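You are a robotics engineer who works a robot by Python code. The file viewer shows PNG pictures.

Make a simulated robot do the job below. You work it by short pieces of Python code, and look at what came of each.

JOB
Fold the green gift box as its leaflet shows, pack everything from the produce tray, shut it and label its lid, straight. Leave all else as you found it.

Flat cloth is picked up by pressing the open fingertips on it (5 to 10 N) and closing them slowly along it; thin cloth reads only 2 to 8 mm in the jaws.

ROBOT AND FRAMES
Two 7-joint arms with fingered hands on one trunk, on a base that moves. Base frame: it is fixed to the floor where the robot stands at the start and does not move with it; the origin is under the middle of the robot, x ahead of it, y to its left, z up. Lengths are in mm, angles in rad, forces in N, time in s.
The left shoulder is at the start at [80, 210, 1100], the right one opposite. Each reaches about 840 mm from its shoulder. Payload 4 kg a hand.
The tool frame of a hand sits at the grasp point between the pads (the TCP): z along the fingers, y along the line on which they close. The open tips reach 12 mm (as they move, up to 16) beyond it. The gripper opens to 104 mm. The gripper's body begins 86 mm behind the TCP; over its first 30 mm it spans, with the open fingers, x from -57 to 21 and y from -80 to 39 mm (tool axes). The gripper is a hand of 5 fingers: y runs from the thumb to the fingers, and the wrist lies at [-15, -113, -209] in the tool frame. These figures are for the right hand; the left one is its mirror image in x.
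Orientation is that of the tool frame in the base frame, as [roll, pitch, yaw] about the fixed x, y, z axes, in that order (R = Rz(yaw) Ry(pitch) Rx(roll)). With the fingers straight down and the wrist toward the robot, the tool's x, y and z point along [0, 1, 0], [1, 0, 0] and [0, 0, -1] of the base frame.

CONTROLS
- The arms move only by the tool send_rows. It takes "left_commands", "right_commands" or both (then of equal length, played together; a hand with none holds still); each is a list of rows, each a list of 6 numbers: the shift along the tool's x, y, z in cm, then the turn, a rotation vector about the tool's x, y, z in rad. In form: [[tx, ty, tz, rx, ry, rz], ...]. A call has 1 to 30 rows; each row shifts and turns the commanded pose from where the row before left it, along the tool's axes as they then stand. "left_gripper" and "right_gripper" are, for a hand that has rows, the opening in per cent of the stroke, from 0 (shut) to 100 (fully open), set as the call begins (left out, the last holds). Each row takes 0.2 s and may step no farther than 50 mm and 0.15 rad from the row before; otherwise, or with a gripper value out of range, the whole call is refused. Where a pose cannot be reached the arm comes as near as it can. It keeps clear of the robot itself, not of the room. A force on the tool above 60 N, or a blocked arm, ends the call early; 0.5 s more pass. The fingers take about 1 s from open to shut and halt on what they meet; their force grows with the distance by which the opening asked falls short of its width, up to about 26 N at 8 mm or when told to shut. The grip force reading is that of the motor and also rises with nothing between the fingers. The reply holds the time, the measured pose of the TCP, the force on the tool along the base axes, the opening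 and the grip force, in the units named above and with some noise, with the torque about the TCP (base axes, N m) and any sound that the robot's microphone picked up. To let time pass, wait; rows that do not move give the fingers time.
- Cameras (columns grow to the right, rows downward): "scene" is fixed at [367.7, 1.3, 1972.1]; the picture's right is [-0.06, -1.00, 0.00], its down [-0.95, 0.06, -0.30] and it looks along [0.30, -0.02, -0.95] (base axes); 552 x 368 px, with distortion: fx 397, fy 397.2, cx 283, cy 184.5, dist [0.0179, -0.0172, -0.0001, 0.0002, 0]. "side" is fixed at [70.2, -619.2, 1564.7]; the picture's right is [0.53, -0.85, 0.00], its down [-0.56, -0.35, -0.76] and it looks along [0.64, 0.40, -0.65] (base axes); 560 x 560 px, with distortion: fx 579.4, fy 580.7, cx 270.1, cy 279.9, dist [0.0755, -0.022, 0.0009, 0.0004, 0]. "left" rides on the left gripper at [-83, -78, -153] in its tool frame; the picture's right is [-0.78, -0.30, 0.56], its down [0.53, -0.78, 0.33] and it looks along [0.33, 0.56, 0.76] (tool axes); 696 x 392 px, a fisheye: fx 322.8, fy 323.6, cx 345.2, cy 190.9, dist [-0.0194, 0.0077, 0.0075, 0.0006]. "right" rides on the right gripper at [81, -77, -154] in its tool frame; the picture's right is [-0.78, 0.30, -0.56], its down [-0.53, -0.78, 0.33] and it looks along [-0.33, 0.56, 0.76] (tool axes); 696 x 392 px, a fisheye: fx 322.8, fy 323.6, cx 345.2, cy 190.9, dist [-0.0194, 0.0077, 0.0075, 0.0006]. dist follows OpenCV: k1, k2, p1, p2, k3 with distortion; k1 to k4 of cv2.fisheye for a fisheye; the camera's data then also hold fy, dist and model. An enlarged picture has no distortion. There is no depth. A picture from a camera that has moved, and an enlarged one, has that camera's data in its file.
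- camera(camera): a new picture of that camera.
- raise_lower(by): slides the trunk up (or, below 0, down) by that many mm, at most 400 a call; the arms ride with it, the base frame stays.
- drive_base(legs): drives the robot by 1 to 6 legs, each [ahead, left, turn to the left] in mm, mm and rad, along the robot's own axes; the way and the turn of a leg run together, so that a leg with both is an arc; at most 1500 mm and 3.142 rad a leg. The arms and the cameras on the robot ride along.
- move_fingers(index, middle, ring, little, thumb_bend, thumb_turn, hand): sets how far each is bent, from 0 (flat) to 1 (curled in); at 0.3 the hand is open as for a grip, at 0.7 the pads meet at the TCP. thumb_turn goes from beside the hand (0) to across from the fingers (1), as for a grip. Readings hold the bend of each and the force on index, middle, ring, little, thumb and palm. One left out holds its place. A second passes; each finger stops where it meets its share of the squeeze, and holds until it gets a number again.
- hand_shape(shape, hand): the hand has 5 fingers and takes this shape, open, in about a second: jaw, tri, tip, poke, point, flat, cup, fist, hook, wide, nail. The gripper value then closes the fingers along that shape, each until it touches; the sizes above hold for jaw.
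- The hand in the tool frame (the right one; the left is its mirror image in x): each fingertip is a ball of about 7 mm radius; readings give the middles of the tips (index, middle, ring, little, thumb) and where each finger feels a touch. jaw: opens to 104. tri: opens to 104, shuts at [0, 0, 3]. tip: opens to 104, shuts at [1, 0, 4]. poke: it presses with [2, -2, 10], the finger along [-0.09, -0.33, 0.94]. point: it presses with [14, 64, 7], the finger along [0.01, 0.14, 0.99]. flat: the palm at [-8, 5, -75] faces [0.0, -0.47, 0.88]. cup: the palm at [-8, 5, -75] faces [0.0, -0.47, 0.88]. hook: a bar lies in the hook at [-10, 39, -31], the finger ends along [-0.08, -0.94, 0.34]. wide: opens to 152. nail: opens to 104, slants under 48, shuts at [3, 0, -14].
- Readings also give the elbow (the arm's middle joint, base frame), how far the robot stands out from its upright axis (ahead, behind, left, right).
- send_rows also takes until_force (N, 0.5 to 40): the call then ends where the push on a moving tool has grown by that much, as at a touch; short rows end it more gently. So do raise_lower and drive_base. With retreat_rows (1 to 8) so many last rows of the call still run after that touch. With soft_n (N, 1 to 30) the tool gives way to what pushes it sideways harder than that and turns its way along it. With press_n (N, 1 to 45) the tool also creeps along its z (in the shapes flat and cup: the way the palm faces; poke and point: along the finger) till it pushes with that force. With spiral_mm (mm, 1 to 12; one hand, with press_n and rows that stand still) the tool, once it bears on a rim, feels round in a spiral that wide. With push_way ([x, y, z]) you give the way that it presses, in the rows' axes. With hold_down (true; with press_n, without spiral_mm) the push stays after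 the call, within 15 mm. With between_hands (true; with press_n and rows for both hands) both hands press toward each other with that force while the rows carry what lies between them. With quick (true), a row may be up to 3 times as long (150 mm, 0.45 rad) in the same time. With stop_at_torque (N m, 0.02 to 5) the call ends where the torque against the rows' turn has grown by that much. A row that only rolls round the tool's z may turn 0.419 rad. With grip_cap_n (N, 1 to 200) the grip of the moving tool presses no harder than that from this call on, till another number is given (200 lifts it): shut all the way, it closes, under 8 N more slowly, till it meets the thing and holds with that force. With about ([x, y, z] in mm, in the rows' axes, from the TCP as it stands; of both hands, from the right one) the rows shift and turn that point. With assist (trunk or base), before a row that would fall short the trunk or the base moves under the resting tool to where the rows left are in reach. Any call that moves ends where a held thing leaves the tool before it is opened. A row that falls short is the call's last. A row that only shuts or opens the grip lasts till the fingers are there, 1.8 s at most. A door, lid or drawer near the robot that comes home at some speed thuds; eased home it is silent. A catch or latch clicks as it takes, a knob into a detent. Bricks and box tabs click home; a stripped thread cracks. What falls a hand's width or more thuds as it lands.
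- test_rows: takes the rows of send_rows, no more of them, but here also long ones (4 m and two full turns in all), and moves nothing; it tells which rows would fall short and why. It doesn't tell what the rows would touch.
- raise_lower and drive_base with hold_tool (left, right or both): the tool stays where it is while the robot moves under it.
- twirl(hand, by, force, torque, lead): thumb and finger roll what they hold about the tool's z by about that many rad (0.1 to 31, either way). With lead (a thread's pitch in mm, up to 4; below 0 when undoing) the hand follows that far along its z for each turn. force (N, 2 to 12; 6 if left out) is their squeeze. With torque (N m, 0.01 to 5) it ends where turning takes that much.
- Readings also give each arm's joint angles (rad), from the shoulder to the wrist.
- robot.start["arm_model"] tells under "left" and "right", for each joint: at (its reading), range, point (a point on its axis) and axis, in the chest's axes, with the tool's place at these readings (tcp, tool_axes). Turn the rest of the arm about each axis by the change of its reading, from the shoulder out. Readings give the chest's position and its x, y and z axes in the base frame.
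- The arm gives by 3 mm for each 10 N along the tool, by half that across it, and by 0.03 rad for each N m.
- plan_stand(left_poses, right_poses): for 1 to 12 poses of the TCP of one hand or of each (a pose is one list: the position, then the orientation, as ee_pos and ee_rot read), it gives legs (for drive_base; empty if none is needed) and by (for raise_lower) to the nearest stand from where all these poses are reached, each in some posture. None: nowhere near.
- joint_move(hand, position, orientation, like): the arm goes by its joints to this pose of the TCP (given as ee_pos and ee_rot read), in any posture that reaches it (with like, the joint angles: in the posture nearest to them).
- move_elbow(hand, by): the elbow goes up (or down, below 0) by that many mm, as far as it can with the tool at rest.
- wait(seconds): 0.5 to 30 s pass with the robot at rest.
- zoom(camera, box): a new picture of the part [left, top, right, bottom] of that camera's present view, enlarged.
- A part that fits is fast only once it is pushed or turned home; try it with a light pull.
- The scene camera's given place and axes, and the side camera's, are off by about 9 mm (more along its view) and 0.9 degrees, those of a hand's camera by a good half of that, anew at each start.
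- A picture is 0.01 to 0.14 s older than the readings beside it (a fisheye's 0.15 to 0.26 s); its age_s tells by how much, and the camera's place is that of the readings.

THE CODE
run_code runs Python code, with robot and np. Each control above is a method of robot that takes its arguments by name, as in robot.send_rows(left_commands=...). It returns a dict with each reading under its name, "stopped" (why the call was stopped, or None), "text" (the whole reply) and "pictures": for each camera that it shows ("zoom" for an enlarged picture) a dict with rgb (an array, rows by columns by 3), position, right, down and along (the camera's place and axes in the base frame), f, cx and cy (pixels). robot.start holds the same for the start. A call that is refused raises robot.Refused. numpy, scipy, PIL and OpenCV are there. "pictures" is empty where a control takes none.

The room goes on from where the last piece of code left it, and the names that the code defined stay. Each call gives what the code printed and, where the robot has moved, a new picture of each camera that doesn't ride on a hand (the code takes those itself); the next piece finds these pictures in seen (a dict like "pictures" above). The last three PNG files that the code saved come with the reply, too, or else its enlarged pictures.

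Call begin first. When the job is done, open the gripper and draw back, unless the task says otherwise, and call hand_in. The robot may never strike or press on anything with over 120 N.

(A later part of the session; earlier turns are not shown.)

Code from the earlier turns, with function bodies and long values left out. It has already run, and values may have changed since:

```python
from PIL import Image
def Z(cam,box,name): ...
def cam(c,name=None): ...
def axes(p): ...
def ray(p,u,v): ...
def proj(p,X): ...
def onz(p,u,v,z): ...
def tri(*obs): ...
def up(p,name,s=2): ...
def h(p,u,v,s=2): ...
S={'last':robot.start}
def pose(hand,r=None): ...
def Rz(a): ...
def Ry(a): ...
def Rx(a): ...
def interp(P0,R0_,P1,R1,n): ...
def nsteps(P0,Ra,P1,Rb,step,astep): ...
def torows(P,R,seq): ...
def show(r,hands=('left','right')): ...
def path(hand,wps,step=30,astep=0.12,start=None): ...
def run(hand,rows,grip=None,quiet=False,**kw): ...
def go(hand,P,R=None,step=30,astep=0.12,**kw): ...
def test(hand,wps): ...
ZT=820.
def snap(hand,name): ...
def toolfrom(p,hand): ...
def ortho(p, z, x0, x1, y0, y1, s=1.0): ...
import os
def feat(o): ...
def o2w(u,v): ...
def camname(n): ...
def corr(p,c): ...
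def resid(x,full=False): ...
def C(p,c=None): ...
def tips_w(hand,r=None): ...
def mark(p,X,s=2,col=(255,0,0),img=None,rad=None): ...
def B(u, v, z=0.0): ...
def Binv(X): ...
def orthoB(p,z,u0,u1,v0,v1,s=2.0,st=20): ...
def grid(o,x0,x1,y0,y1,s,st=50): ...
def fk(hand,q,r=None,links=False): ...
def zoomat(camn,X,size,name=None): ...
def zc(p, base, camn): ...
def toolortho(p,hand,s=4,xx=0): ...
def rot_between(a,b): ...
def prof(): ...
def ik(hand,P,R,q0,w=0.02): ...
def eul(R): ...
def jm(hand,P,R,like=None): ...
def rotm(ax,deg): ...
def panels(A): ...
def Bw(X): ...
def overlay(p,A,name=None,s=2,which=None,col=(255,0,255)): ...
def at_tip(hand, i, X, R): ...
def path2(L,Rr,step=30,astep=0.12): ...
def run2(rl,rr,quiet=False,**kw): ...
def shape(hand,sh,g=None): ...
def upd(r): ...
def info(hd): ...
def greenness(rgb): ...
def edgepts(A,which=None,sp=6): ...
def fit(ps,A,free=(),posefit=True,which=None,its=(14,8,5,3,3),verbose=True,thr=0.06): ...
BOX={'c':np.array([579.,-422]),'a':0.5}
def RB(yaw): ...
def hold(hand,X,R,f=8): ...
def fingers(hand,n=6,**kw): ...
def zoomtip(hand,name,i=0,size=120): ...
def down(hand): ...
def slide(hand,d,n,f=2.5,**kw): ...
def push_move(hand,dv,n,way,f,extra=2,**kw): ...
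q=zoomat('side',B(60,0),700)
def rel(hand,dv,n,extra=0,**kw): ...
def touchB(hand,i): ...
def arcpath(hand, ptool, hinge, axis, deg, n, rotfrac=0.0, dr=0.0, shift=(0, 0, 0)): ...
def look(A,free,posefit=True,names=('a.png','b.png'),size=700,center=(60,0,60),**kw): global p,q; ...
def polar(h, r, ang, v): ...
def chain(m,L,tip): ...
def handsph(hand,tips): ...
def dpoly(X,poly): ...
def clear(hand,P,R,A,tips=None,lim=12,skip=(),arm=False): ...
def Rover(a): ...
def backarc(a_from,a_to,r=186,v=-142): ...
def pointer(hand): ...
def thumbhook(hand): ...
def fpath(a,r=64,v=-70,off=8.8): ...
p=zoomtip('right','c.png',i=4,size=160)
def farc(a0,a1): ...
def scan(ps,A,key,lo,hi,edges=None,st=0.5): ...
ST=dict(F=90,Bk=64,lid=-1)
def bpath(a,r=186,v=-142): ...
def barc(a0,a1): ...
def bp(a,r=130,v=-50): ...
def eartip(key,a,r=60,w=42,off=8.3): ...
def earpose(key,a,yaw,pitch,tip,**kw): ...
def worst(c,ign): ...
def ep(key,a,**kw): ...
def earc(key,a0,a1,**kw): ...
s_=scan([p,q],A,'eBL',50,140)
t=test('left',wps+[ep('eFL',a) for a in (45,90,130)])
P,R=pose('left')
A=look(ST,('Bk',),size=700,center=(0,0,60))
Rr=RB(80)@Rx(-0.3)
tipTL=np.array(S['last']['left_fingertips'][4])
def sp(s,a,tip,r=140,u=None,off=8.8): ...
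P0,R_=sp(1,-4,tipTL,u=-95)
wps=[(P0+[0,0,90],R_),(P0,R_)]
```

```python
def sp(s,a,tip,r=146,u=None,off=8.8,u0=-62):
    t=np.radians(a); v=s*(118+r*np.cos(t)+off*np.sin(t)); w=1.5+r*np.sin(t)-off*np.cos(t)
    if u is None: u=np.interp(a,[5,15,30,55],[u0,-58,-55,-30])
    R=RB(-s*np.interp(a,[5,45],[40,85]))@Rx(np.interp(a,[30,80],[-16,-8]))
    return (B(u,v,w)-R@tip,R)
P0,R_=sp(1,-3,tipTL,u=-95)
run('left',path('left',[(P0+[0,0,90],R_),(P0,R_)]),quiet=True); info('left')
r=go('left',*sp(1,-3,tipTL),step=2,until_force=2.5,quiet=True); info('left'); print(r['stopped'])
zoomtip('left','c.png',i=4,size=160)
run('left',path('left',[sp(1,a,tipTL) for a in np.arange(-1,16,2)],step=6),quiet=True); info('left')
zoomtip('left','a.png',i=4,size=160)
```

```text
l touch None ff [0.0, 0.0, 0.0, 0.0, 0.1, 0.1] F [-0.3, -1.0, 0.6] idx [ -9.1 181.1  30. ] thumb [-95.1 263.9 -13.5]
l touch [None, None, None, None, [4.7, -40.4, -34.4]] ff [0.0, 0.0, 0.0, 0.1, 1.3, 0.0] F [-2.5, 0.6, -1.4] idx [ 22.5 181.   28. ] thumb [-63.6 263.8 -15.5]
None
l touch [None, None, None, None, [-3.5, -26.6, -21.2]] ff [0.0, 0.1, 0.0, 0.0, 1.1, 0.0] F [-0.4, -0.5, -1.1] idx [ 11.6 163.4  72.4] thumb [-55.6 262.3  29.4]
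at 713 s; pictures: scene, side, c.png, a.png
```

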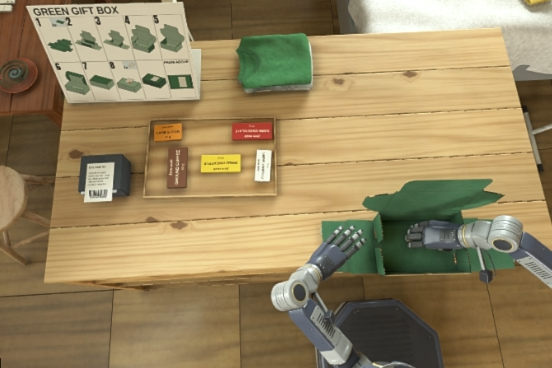

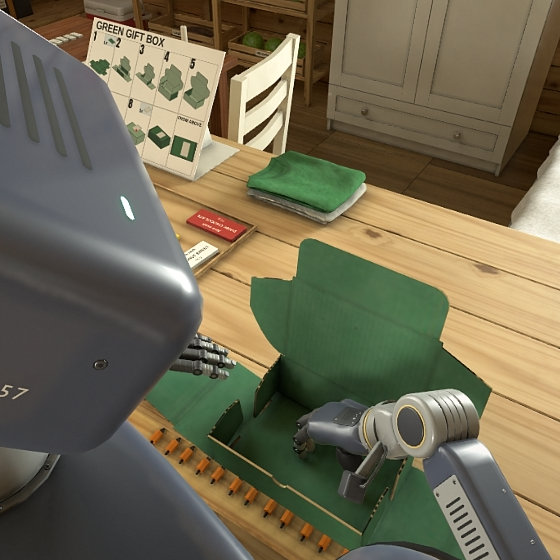

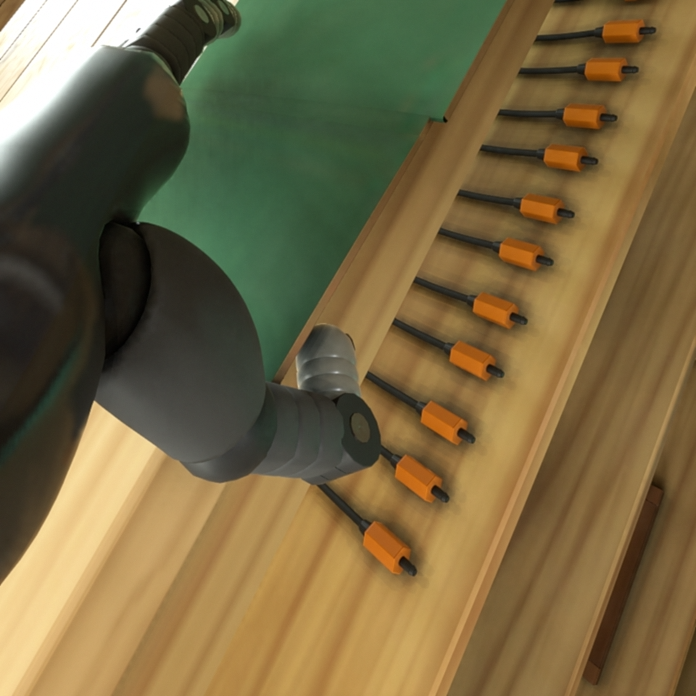

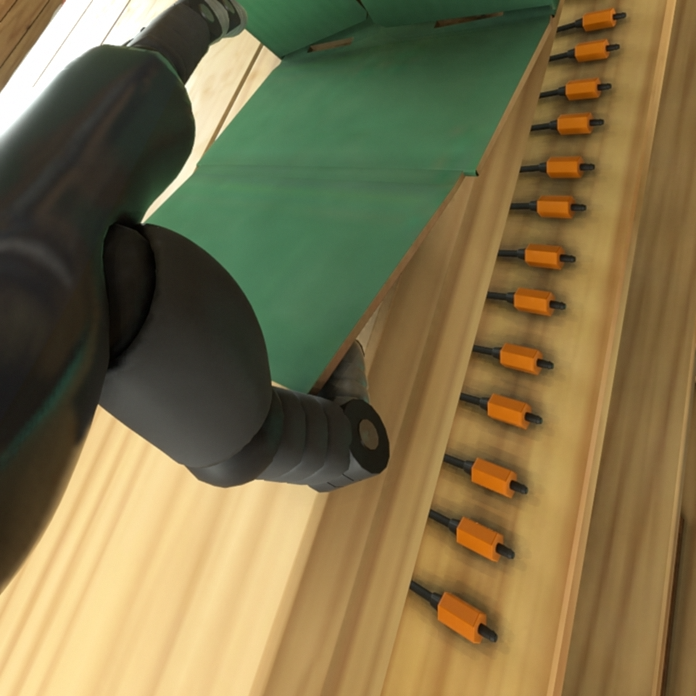

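```python
def sarc(s,a0,a1,tip,**kw):
    hd='left' if s>0 else 'right'; n=max(1,int(abs(a1-a0)/3))
    return run(hd,path(hd,[sp(s,a,tip,**kw) for a in np.linspace(a0,a1,n+1)[1:]],step=10),quiet=True)
sarc(1,15,45,tipTL); info('left')
sarc(1,45,75,tipTL); info('left'); info('right')
A=look({**ST,'sL':66,'rL':9,'iL':9},(),posefit=False,size=520,center=(0,100,70))
up(cam('left'),'c.png')
```

```text
l touch [None, None, None, None, [-1.9, -23.7, -17.0]] ff [0.0, 0.0, 0.0, 0.0, 1.0, 0.1] F [0.0, 0.7, -1.2] idx [-38.1 104.3 138.6] thumb [-38.5 225.4  99.8]
l touch [None, None, None, None, [-1.3, -23.5, -15.0]] ff [0.0, 0.0, 0.1, 0.1, 0.9, 0.0] F [-0.2, 1.5, -0.2] idx [-29.5  42.  169.3] thumb [-30.5 165.8 140.7]
r touch [None, [-7.6, 44.1, 11.6], None, None, [4.2, -49.4, 10.8]] ff [0.1, 5.7, 0.0, 0.0, 6.7, 0.0] F [1.2, 0.8, 12.2] idx [-0.6 17.8 10.2] thumb [ -9.  -69.7  10.8]
at 718 s; pictures: scene, side, a.png, b.png, c.png
```

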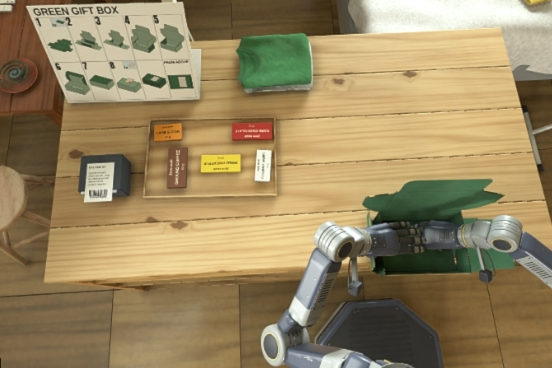

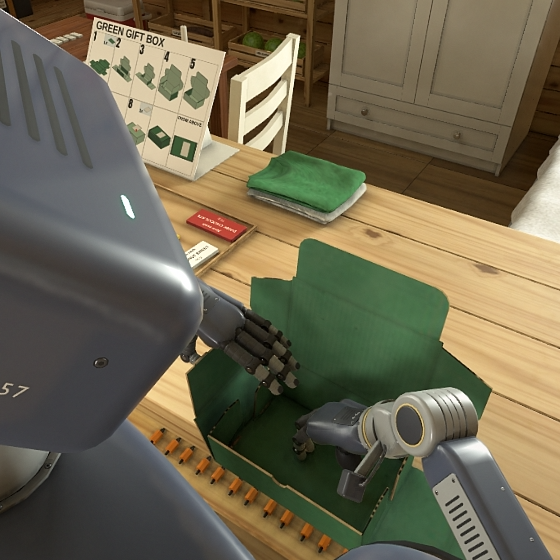

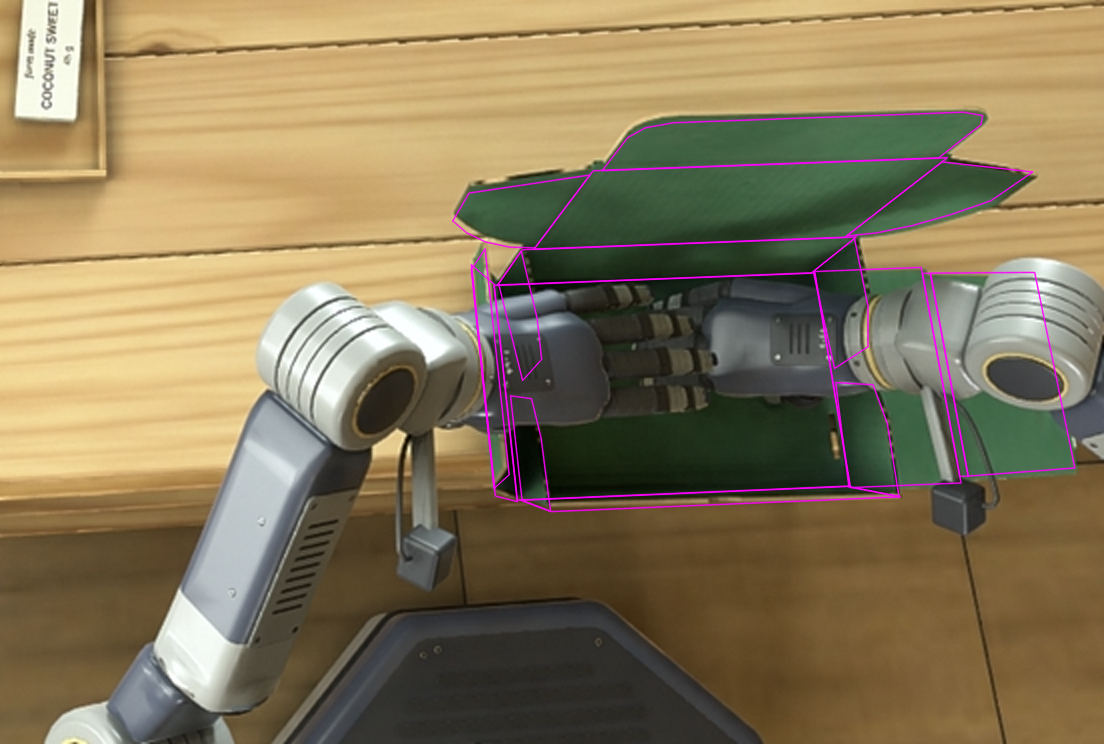

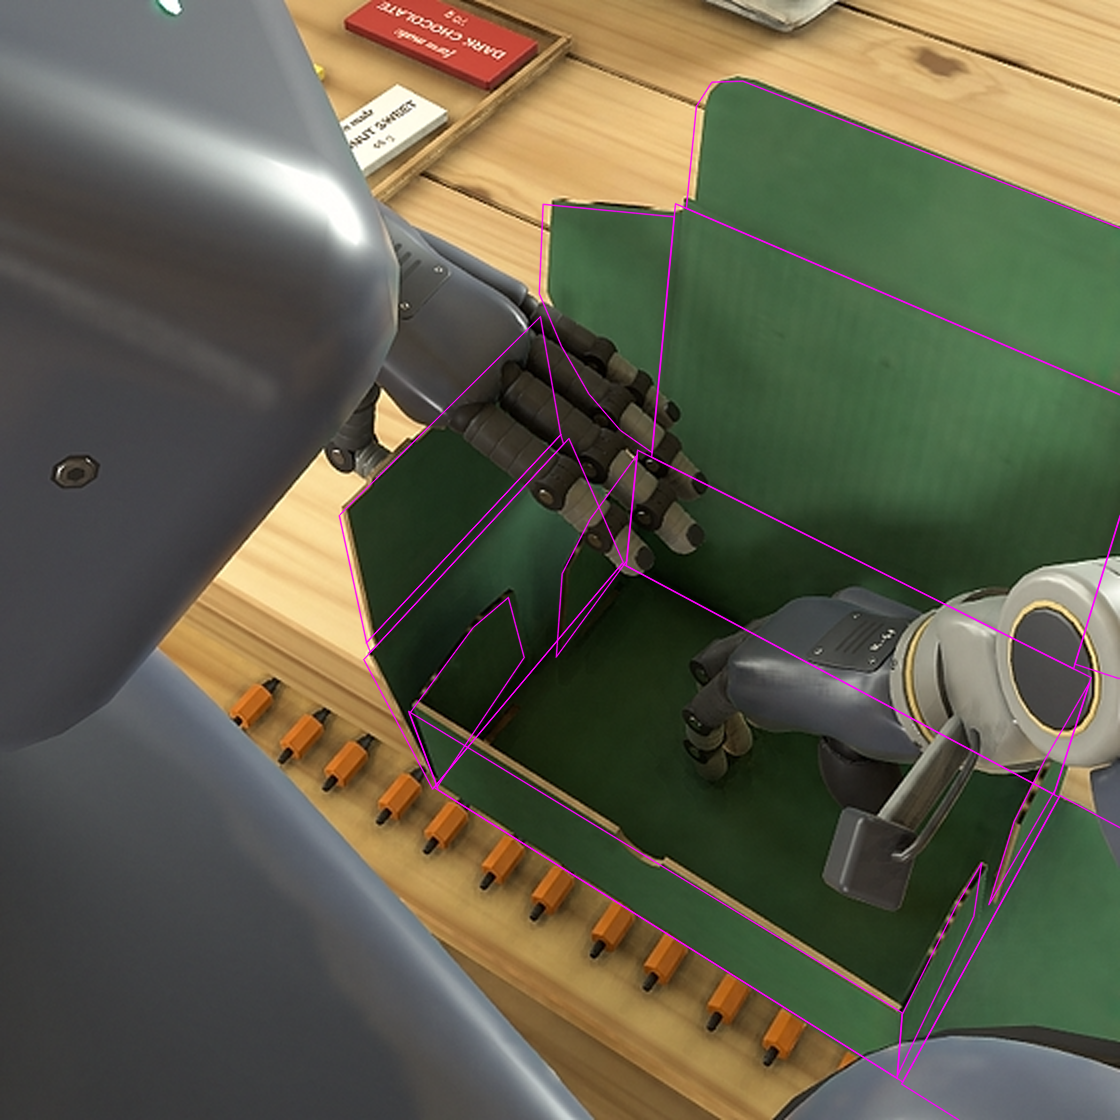

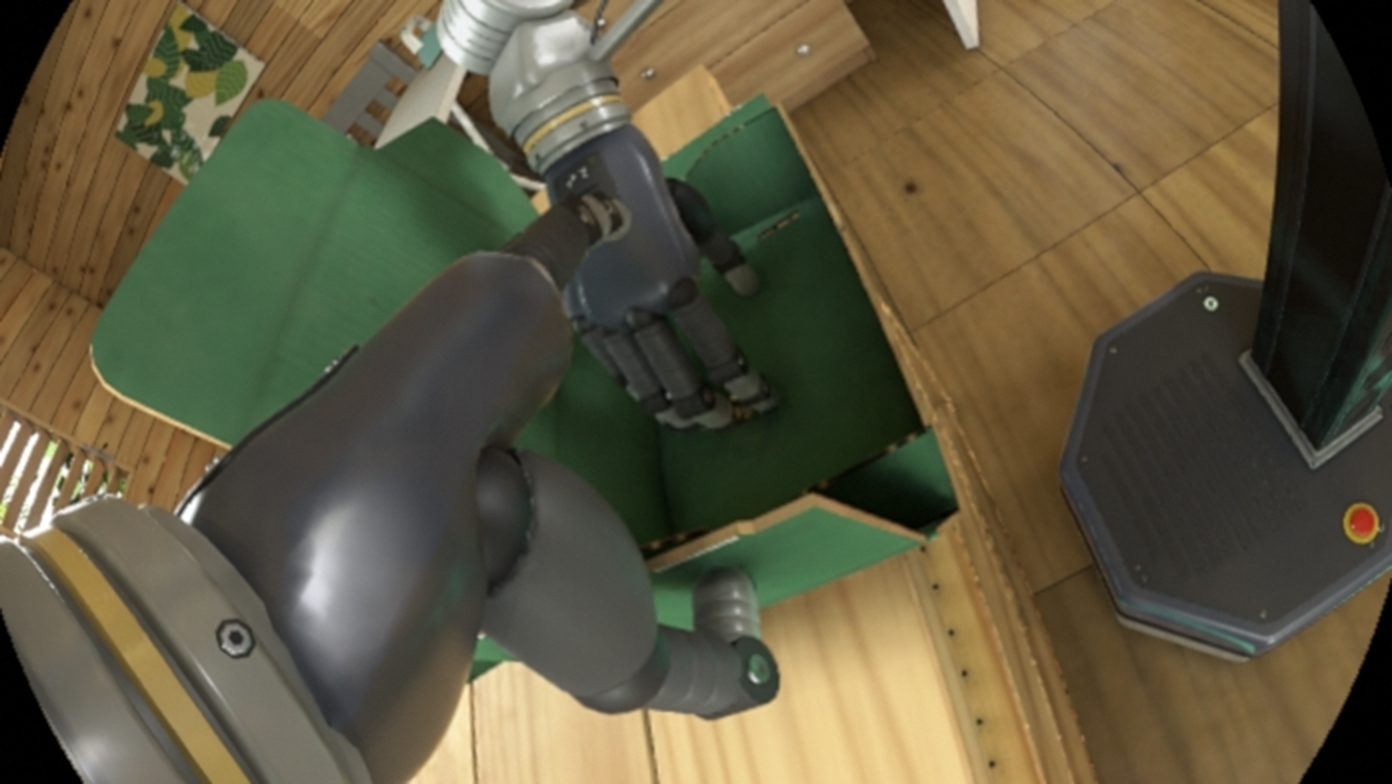

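```python
A=fit([p,q],{**ST,'sL':66,'rL':9,'iL':9},('Bk',),which=('lid','tuck','wL','wR','sR','iR','Bk'))
sarc(1,75,97,tipTL); info('left'); upd(robot.wait(seconds=1))
up(cam('left'),'c.png')
sarc(1,97,45,tipTL); info('left')
P,R=pose('left'); go('left',P+[0,60,70],R,quiet=True)
A=look({**ST,'sL':55,'rL':3,'iL':3},('sL','iL','Bk'),size=620,center=(0,60,70)); print(scan([p,q],A,'F',60,120))
```

```text
box [ 498.5 -423.5] -2.85 {'Bk': 83.4} n [162, 65] med 0.28
l touch [None, None, None, None, [2.6, -25.7, -7.3]] ff [0.1, 0.0, 0.0, 0.1, 0.8, 0.0] F [-0.4, 1.0, 0.8] idx [-25.8 -14.3 173.2] thumb [-27.  110.3 147.9]
l touch None ff [0.0, 0.1, 0.0, 0.0, 0.0, 0.1] F [-0.4, 0.1, 0.6] idx [-37.6 106.6 135.7] thumb [-38.3 227.6  96.9]
box [ 498.8 -423.4] -2.86 {'sL': 59.2, 'iL': -0.3, 'Bk': 83.4} n [314, 258] med 0.33
[(91.5, 0.023), (81.0, 0.144)]
at 726 s; pictures: scene, side, c.png, a.png, b.png
```

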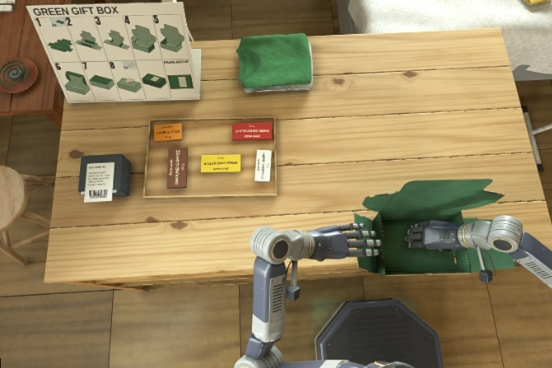

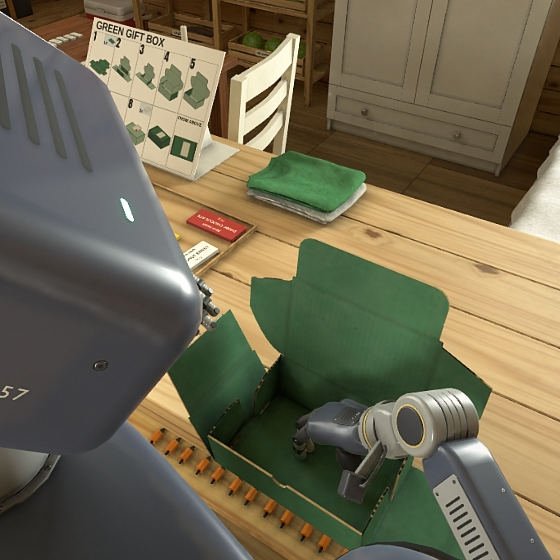

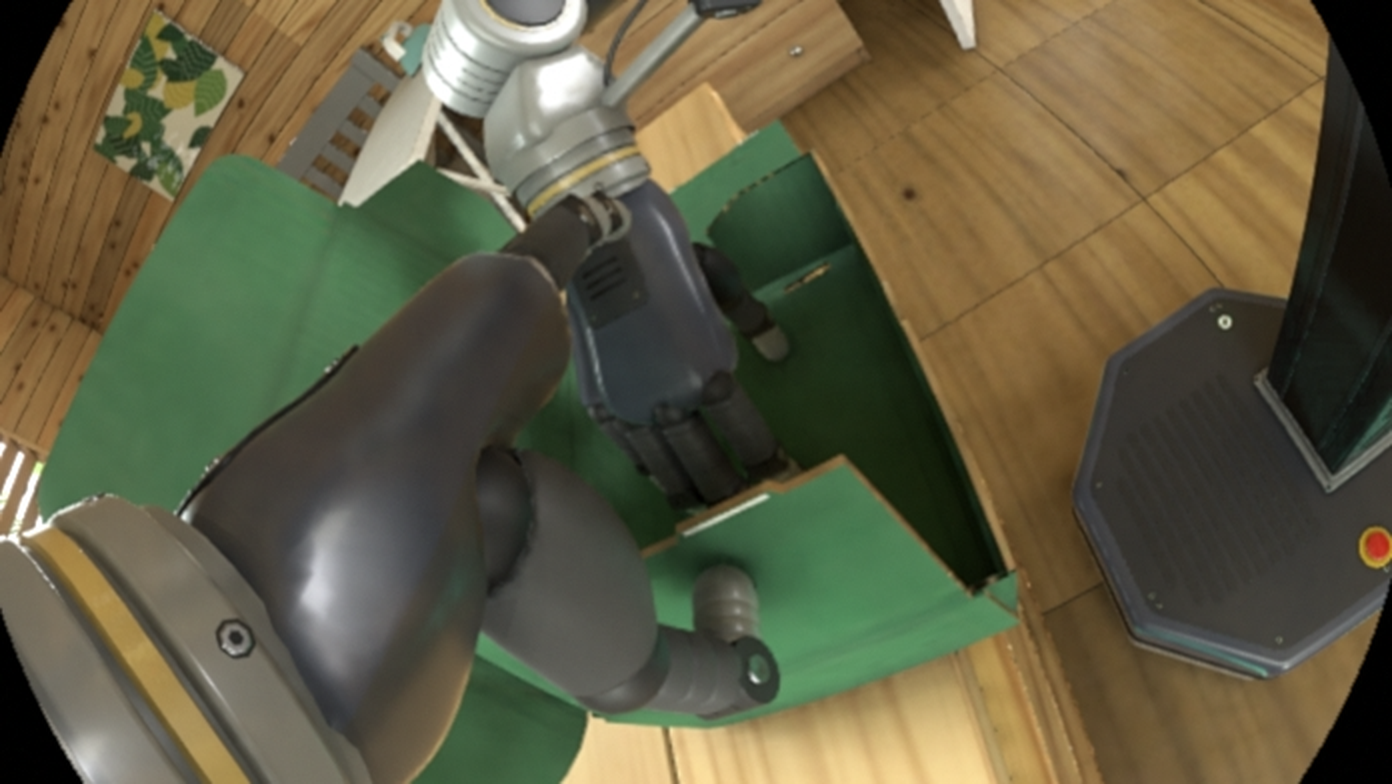

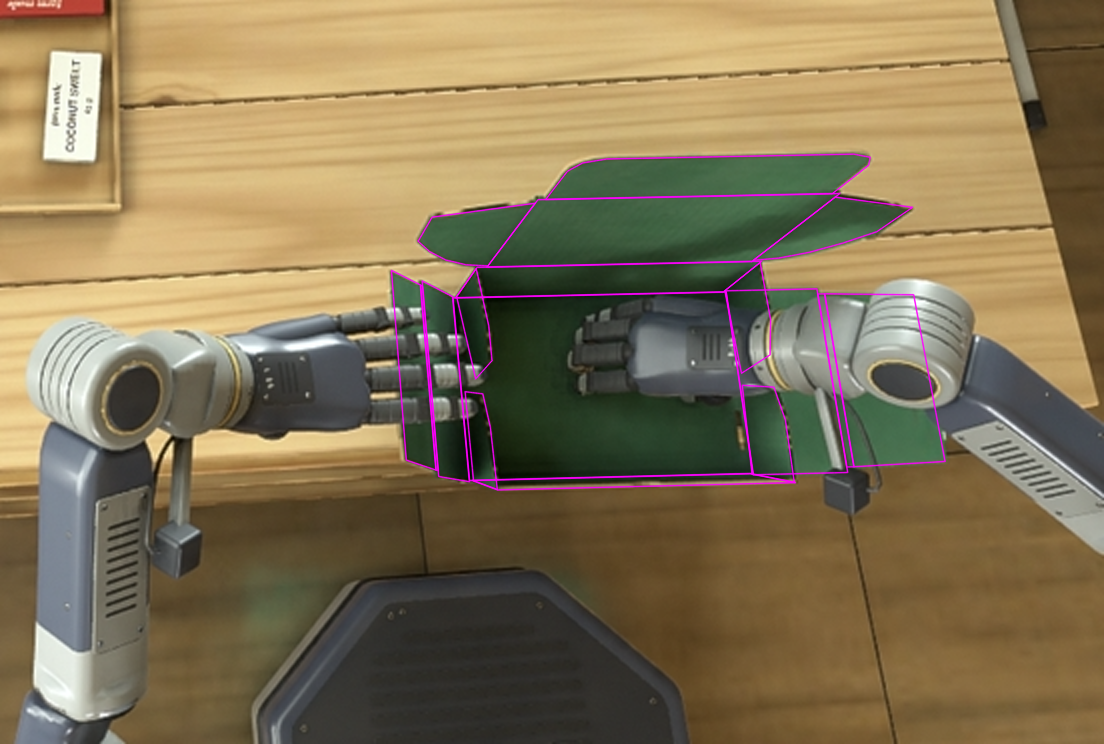

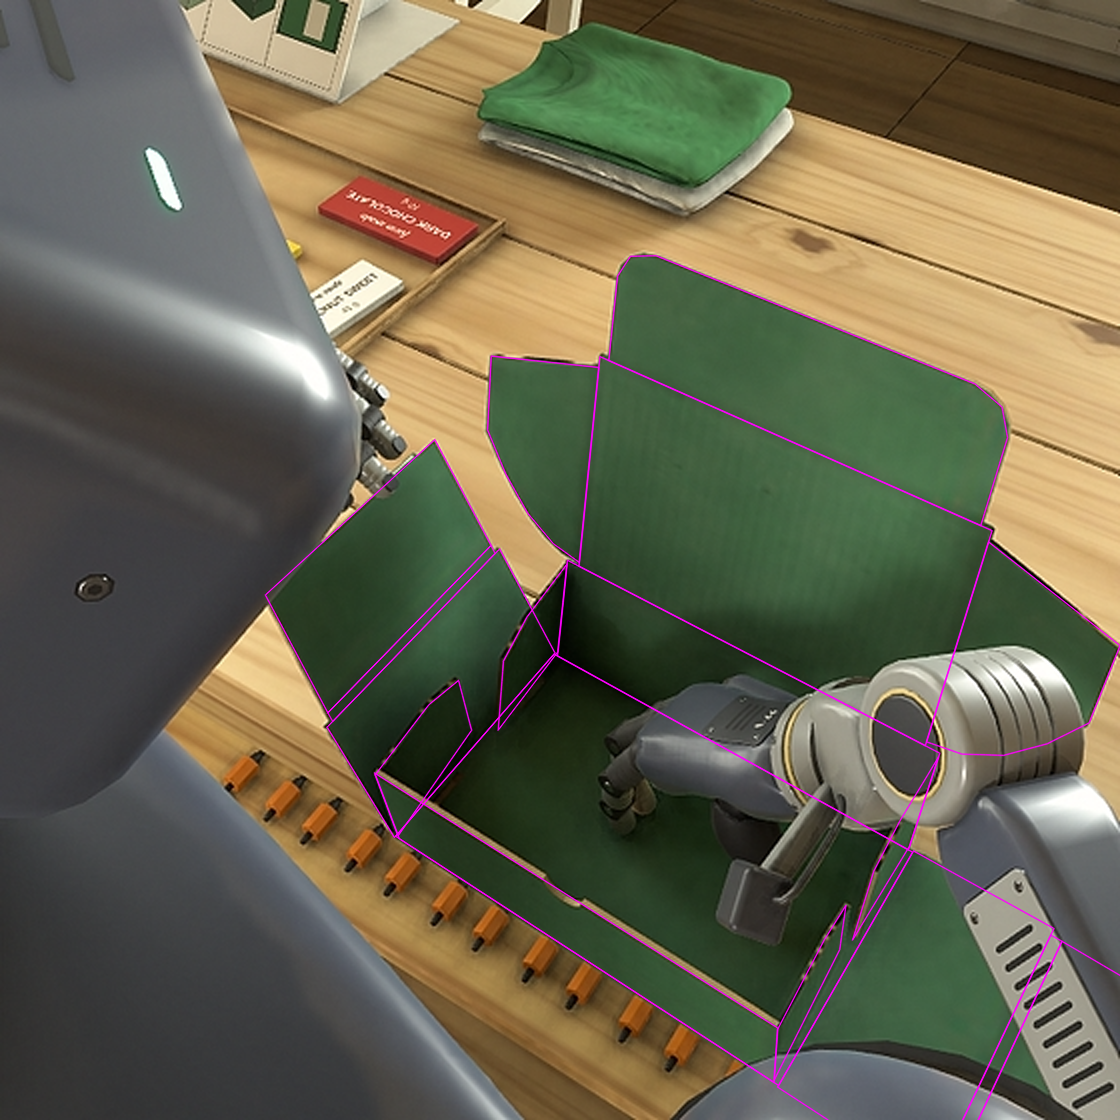

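```python
ST.update(sL=59,rL=1.5,iL=1.5,F=81,Bk=83.4)
P,R=pose('right'); run('right',path('right',[(P+[0,0,110],R),(B(-30,-270,150),RB(60))]),quiet=True)
shape('left','jaw',70)
Rl=RB(-80)@Rx(0.3)
print(clear('left',B(-2,25,13),Rl,ST,skip=('base',),lim=20,arm=True))
run('left',path('left',[(B(-10,230,190),Rl),(B(-2,25,180),Rl),(B(-2,25,90),Rl)]),quiet=True)
hold('left',B(-2,25,2),Rl,f=14)
thumbhook('right'); tipT=np.array(S['last']['right_fingertips'][4])
P0,R_=sp(-1,-2,tipT,u=-95)
print(sp(-1,-2,tipT)[0]+R_@tipT)
t=test('right',[(P0+[0,0,90],R_),(P0,R_)]+[sp(-1,a,tipT) for a in (0,20,45,70,95)])
if 'every row' in t['text']:
    run('right',path('right',[(P0+[0,0,90],R_),(P0,R_)]),quiet=True); info('right')
    r=go('right',*sp(-1,-2,tipT,u=-63),step=2,until_force=2.5,quiet=True); info('right'); print(r['stopped'])
    run('right',path('right',[sp(-1,a,tipT) for a in np.arange(1,16,2)],step=6),quiet=True); info('right')
    zoomtip('right','a.png',i=4,size=160)
```

```text
{'forearm-iL': 8, 'index2-table': 18, 'index3-table': 2, 'middle2-table': 16, 'middle3-table': 2, 'ring3-table': 5, 'little3-table': 19, 'thumb2-table': 19, 'thumb3-table': 3}
l touch [[-10.0, 46.4, 11.0], [7.5, 41.7, 11.3], None, None, [-4.0, -50.3, 11.8]] ff [0.3, 7.2, 0.0, 0.1, 7.8, 0.1] F [-1.2, -0.1, 14.6] idx [  2.6 -22.3  10.2] thumb [-7.9 66.2 10.9]
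3 [[13.0, 96.1, -25.5], [-11.0, 105.9, -19.2], [-31.6, 95.6, -21.8], [-53.4, 75.6, -36.5], [1.7, -29.6, -15.6]] [0.0, 0.01, 0.0, 0.01, 0.4, 1.0]
[ 423.7 -683.6  807.6]
every row is in reach
right fingertips at the last pose, as now bent (base frame): [[469.0, -412.0, 993.0], [493.0, -405.0, 989.0], [512.0, -418.0, 990.0], [530.0, -442.0, 1001.0], [463.0, -536.0, 966.0]]
r touch None ff [0.0, 0.1, 0.0, 0.0, 0.0, 0.0] F [-0.1, -0.4, -0.5] idx [ -15.1 -180.    30. ] thumb [ -98.2 -264.7  -14. ]
r touch [None, None, None, None, [-6.1, -42.1, -32.4]] ff [0.1, 0.0, 0.0, 0.0, 1.5, 0.0] F [-1.7, -0.8, 0.3] idx [  22.1 -177.5   32.7] thumb [ -61.1 -262.9  -12.2]
None
r touch [None, None, None, None, [3.1, -28.1, -19.6]] ff [0.1, 0.0, 0.0, 0.1, 1.4, 0.0] F [-0.8, 0.4, -0.6] idx [   7.3 -162.6   73.9] thumb [ -57.8 -262.7   27.6]
at 761 s; pictures: scene, side, a.png
```

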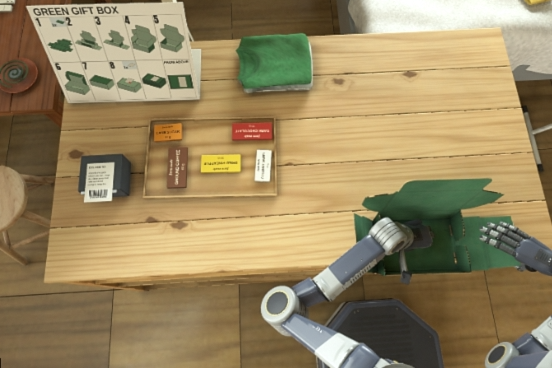

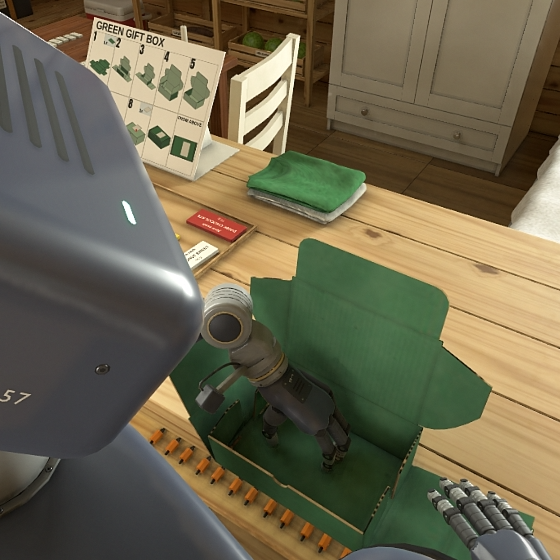

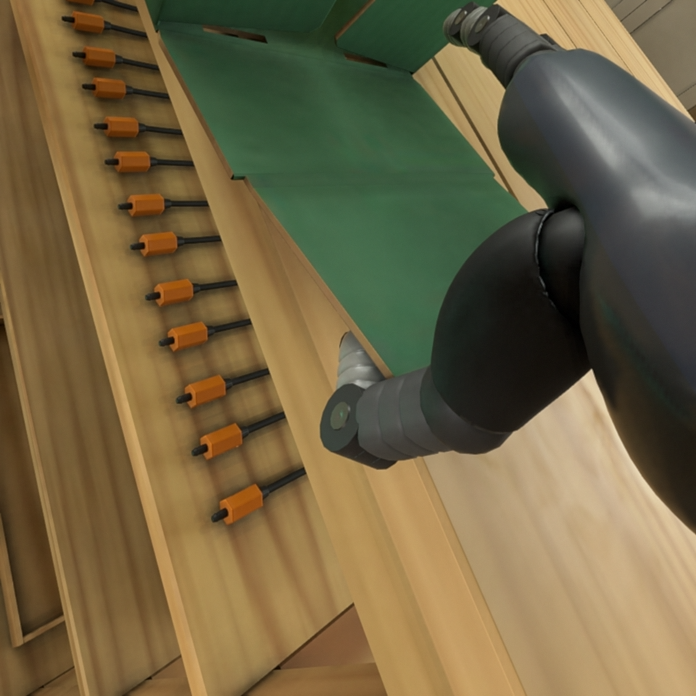

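```python
sarc(-1,15,45,tipT); info('right')
sarc(-1,45,75,tipT); info('right')
sarc(-1,75,97,tipT); info('right'); upd(robot.wait(seconds=1))
up(cam('right'),'c.png')
sarc(-1,97,45,tipT); info('right')
P,R=pose('right'); go('right',P+[0,-60,70],R,quiet=True)
A=look({**ST,'sR':58,'rR':1.5,'iR':1.5},('sR','sL','Bk'),size=620,center=(0,-20,70)); print(scan([p,q],A,'F',60,120))
```

```text
r touch [None, None, None, None, [1.6, -24.3, -17.7]] ff [0.1, 0.1, 0.0, 0.0, 1.0, 0.1] F [-0.5, -1.2, -0.6] idx [ -40.8 -107.6  140.6] thumb [ -38.9 -229.2  100.9]
r touch [None, None, None, None, [1.2, -24.1, -13.6]] ff [0.0, 0.0, 0.0, 0.1, 0.8, 0.0] F [-0.1, -0.6, -0.5] idx [-32.8 -42.5 168.3] thumb [ -30.3 -166.8  138.2]
r touch [None, None, None, None, [-1.9, -25.9, -7.8]] ff [0.1, 0.0, 0.0, 0.0, 1.1, 0.0] F [0.0, -1.4, -0.5] idx [-28.6  15.3 175.7] thumb [ -26.9 -109.8  148.9]
r touch None ff [0.1, 0.1, 0.0, 0.1, 0.0, 0.1] F [0.1, -0.1, 0.0] idx [ -39.1 -105.3  137.9] thumb [ -37.2 -225.8   97.2]
box [ 499.5 -423.4] -2.45 {'sR': 58.7, 'sL': 59.0, 'Bk': 83.4} n [319, 265] med 0.34
[(91.5, 0.028), (81.0, 0.146)]
at 774 s; pictures: scene, side, c.png, a.png, b.png
```

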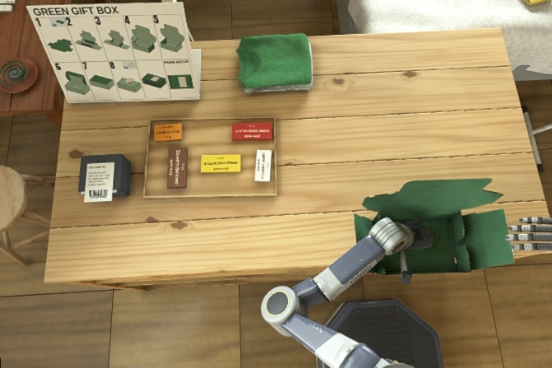

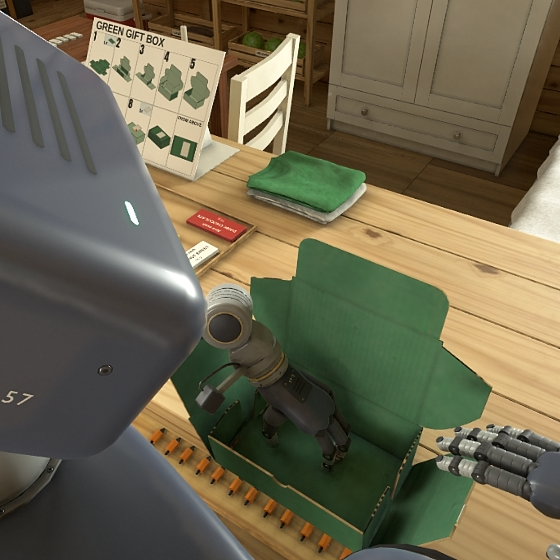

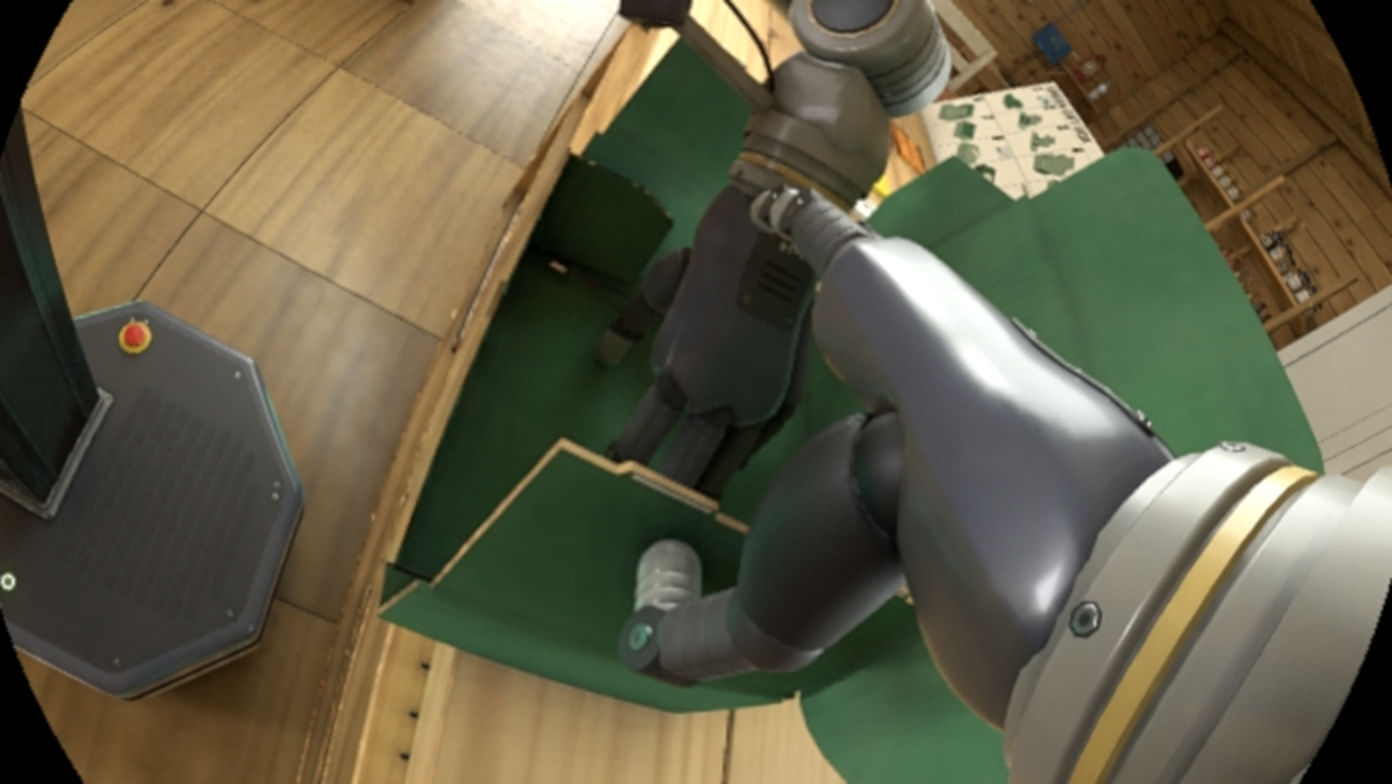

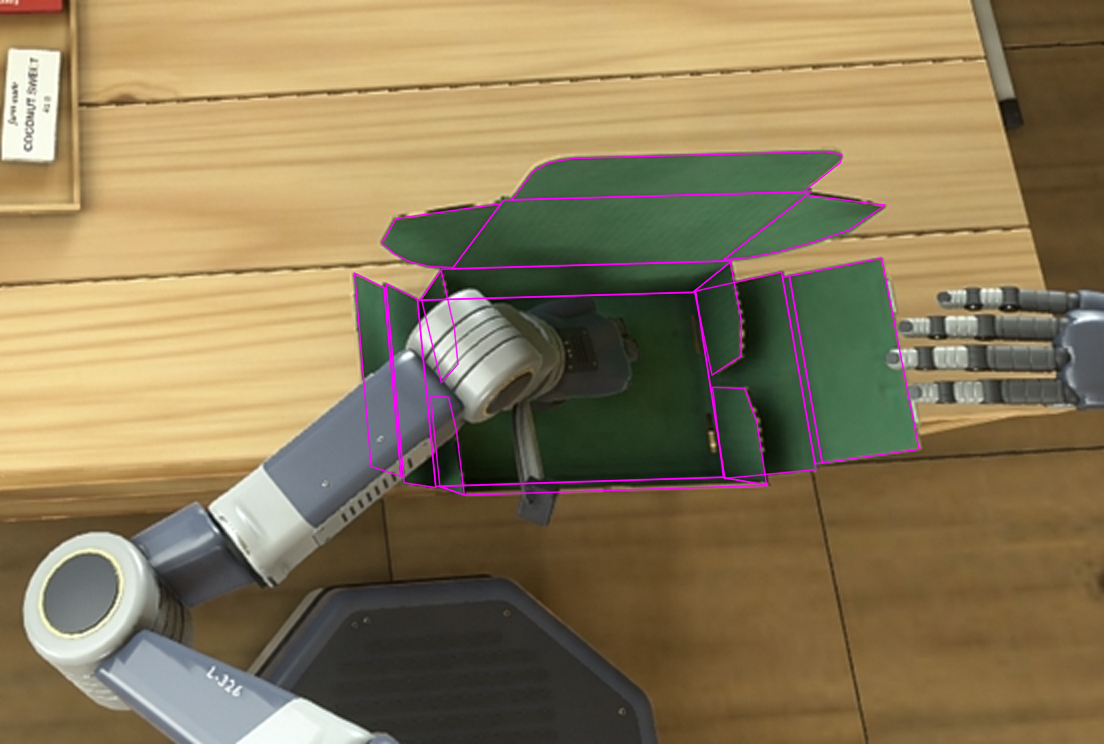

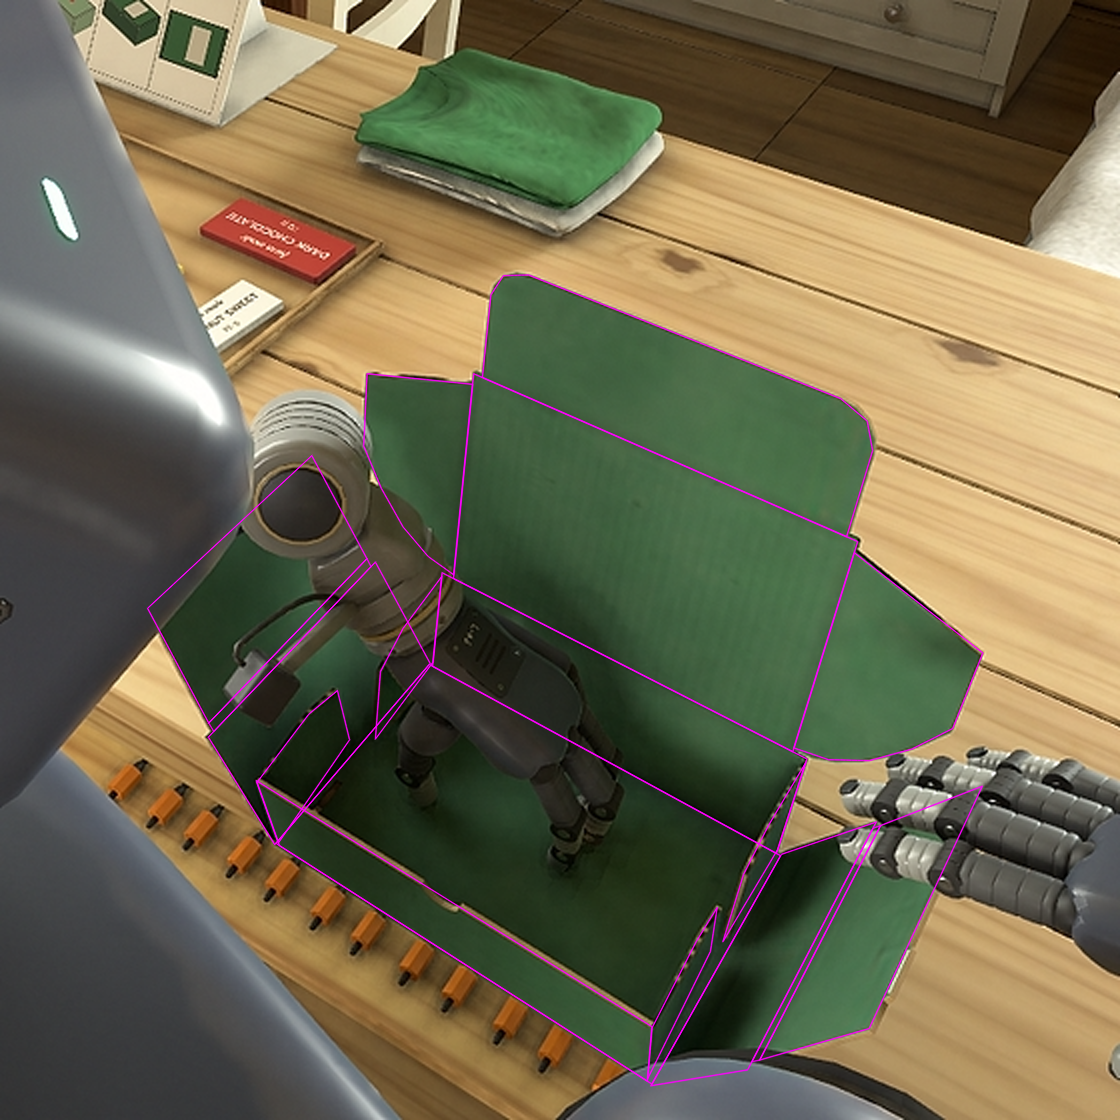

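```python
ST.update(sR=58.7,rR=1.5,iR=1.5)
P,R=pose('left'); run('left',path('left',[(P+[0,0,175],R),(B(-20,200,200),R)]),quiet=True)
Rr=RB(15)@Rx(-35)
def tp(u,v,w,R): return (B(u,v,w)-R@tipT,R)
for u in (-105,-88): print(clear('right',*tp(u,0,28,Rr),ST,arm=True))
Rr=RB(10)@Rx(-22)
for u in (-105,-88): print(clear('right',*tp(u,0,45,Rr),ST,arm=True))
t=test('right',[tp(-120,-150,190,Rr),tp(-110,0,150,Rr),tp(-110,0,45,Rr),tp(-30,0,45,Rr)])
```

```text
{}
{'thumb3-F': -2}
{}
{'thumb3-F': -4}
right hand would fall short: row 2, 3, 4, 5, 6 (row 2: the arm would meet the robot's body; short by 8.0 mm and 0.087 rad; another posture of the arm reaches the last pose; with assist the robot looks for a place from which the rows are in reach)
right fingertips at the last pose, as now bent (base frame): [[579.0, -397.0, 921.0], [593.0, -418.0, 919.0], [587.0, -441.0, 921.0], [565.0, -464.0, 924.0], [469.0, -423.0, 864.0]]
at 777 s; pictures: scene, side
```

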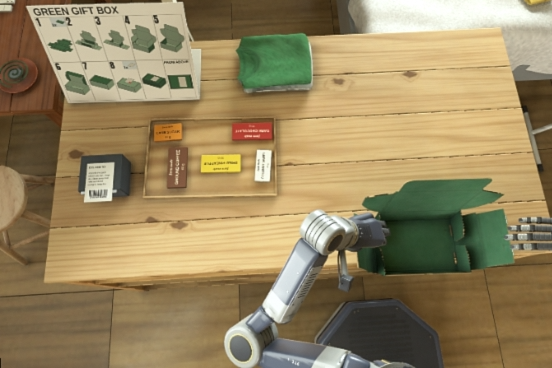

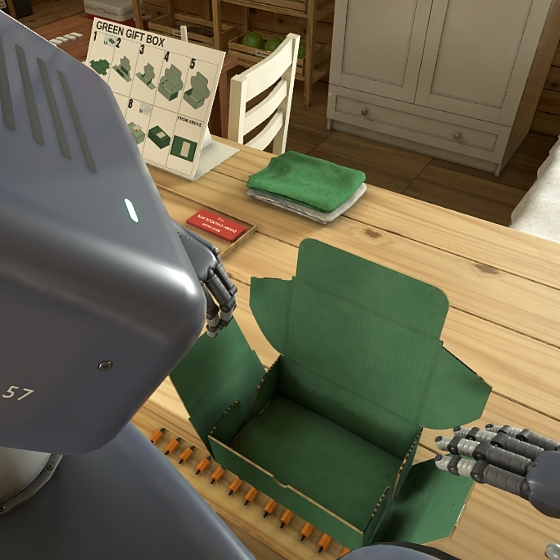

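```python
Rr=RB(32)@Rx(-10)
print(clear('right',*tp(-92,-5,58,Rr),ST,arm=True,lim=15))
wps=[tp(-110,-200,200,Rr),tp(-108,-5,150,Rr),tp(-108,-5,58,Rr)]
t=test('right',wps+[tp(-30,0,58,Rr)])
if 'every row' in t['text']:
    run('right',path('right',wps),quiet=True); info('right')
    go('right',*tp(-86+58,-5,58,Rr),step=3,quiet=True); info('right')
    go('right',*tp(-86+58-20,-5,58,Rr),step=10,quiet=True)
    P,R=pose('right'); run('right',path('right',[(P+[0,0,130],R),(P+[0,-280,160],RB(60))]),quiet=True)
    BOX['c']=B(57,0)[:2]
    A=look(ST,('Bk',),size=620,center=(0,-20,70)); print(scan([p,q],A,'F',60,120))
```

```text
{'thumb3-F': -3}
right hand would fall short: row 2, 3, 4, 5, 6 (row 2: the arm would meet the robot's body; short by 12.0 mm and 0.122 rad; another posture of the arm reaches the last pose; with assist the robot looks for a place from which the rows are in reach)
right fingertips at the last pose, as now bent (base frame): [[569.0, -353.0, 909.0], [590.0, -367.0, 905.0], [594.0, -391.0, 909.0], [583.0, -420.0, 917.0], [469.0, -423.0, 877.0]]
at 777 s; pictures: scene, side
```

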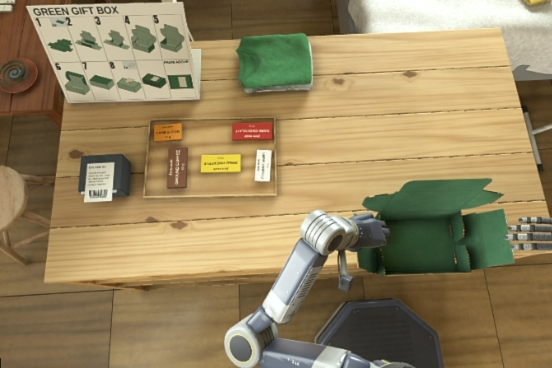

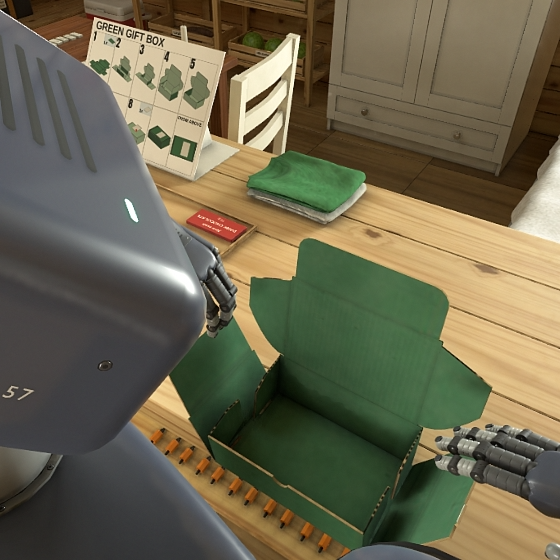

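```python
r=upd(robot.drive_base(legs=[[-70,0,0]])); print(r['robot x, y, heading'])
wps=[tp(-110,-200,200,Rr),tp(-108,-5,130,Rr),tp(-108,-5,58,Rr)]
t=test('right',wps+[tp(-30,0,58,Rr)])
if 'every row' in t['text']:
    run('right',path('right',wps),quiet=True); info('right')
    go('right',*tp(-86+58,-5,58,Rr),step=3,quiet=True); info('right')
    go('right',*tp(-86+58-20,-5,58,Rr),step=10,quiet=True)
    P,R=pose('right'); run('right',path('right',[(P+[0,0,130],R),(P+[0,-280,160],RB(60))]),quiet=True)
    BOX['c']=B(57,0)[:2]
    A=look(ST,('Bk',),size=620,center=(0,-20,70)); print(scan([p,q],A,'F',60,120))
```

```text
[36.4, -419.2, -0.004]
every row is in reach
right fingertips at the last pose, as now bent (base frame): [[571.0, -353.0, 909.0], [591.0, -368.0, 905.0], [595.0, -391.0, 909.0], [584.0, -420.0, 917.0], [470.0, -423.0, 878.0]]
r touch None ff [0.0, 0.0, 0.0, 0.1, 0.0, 0.0] F [-0.4, 0.4, -0.8] idx [-11.6  69.6  89.3] thumb [-108.4   -6.2   56.6]
r touch None ff [0.0, 0.0, 0.0, 0.1, 0.3, 0.0] F [-0.2, -0.5, 0.0] idx [70.4 68.7 91.3] thumb [-26.9  -6.4  58.7]
box [ 559.8 -423.9] -1.41 {'Bk': 84.4} n [243, 317] med 0.35
[(88.0, 0.091), (88.0, 0.14)]
at 794 s; pictures: scene, side, a.png, b.png
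```

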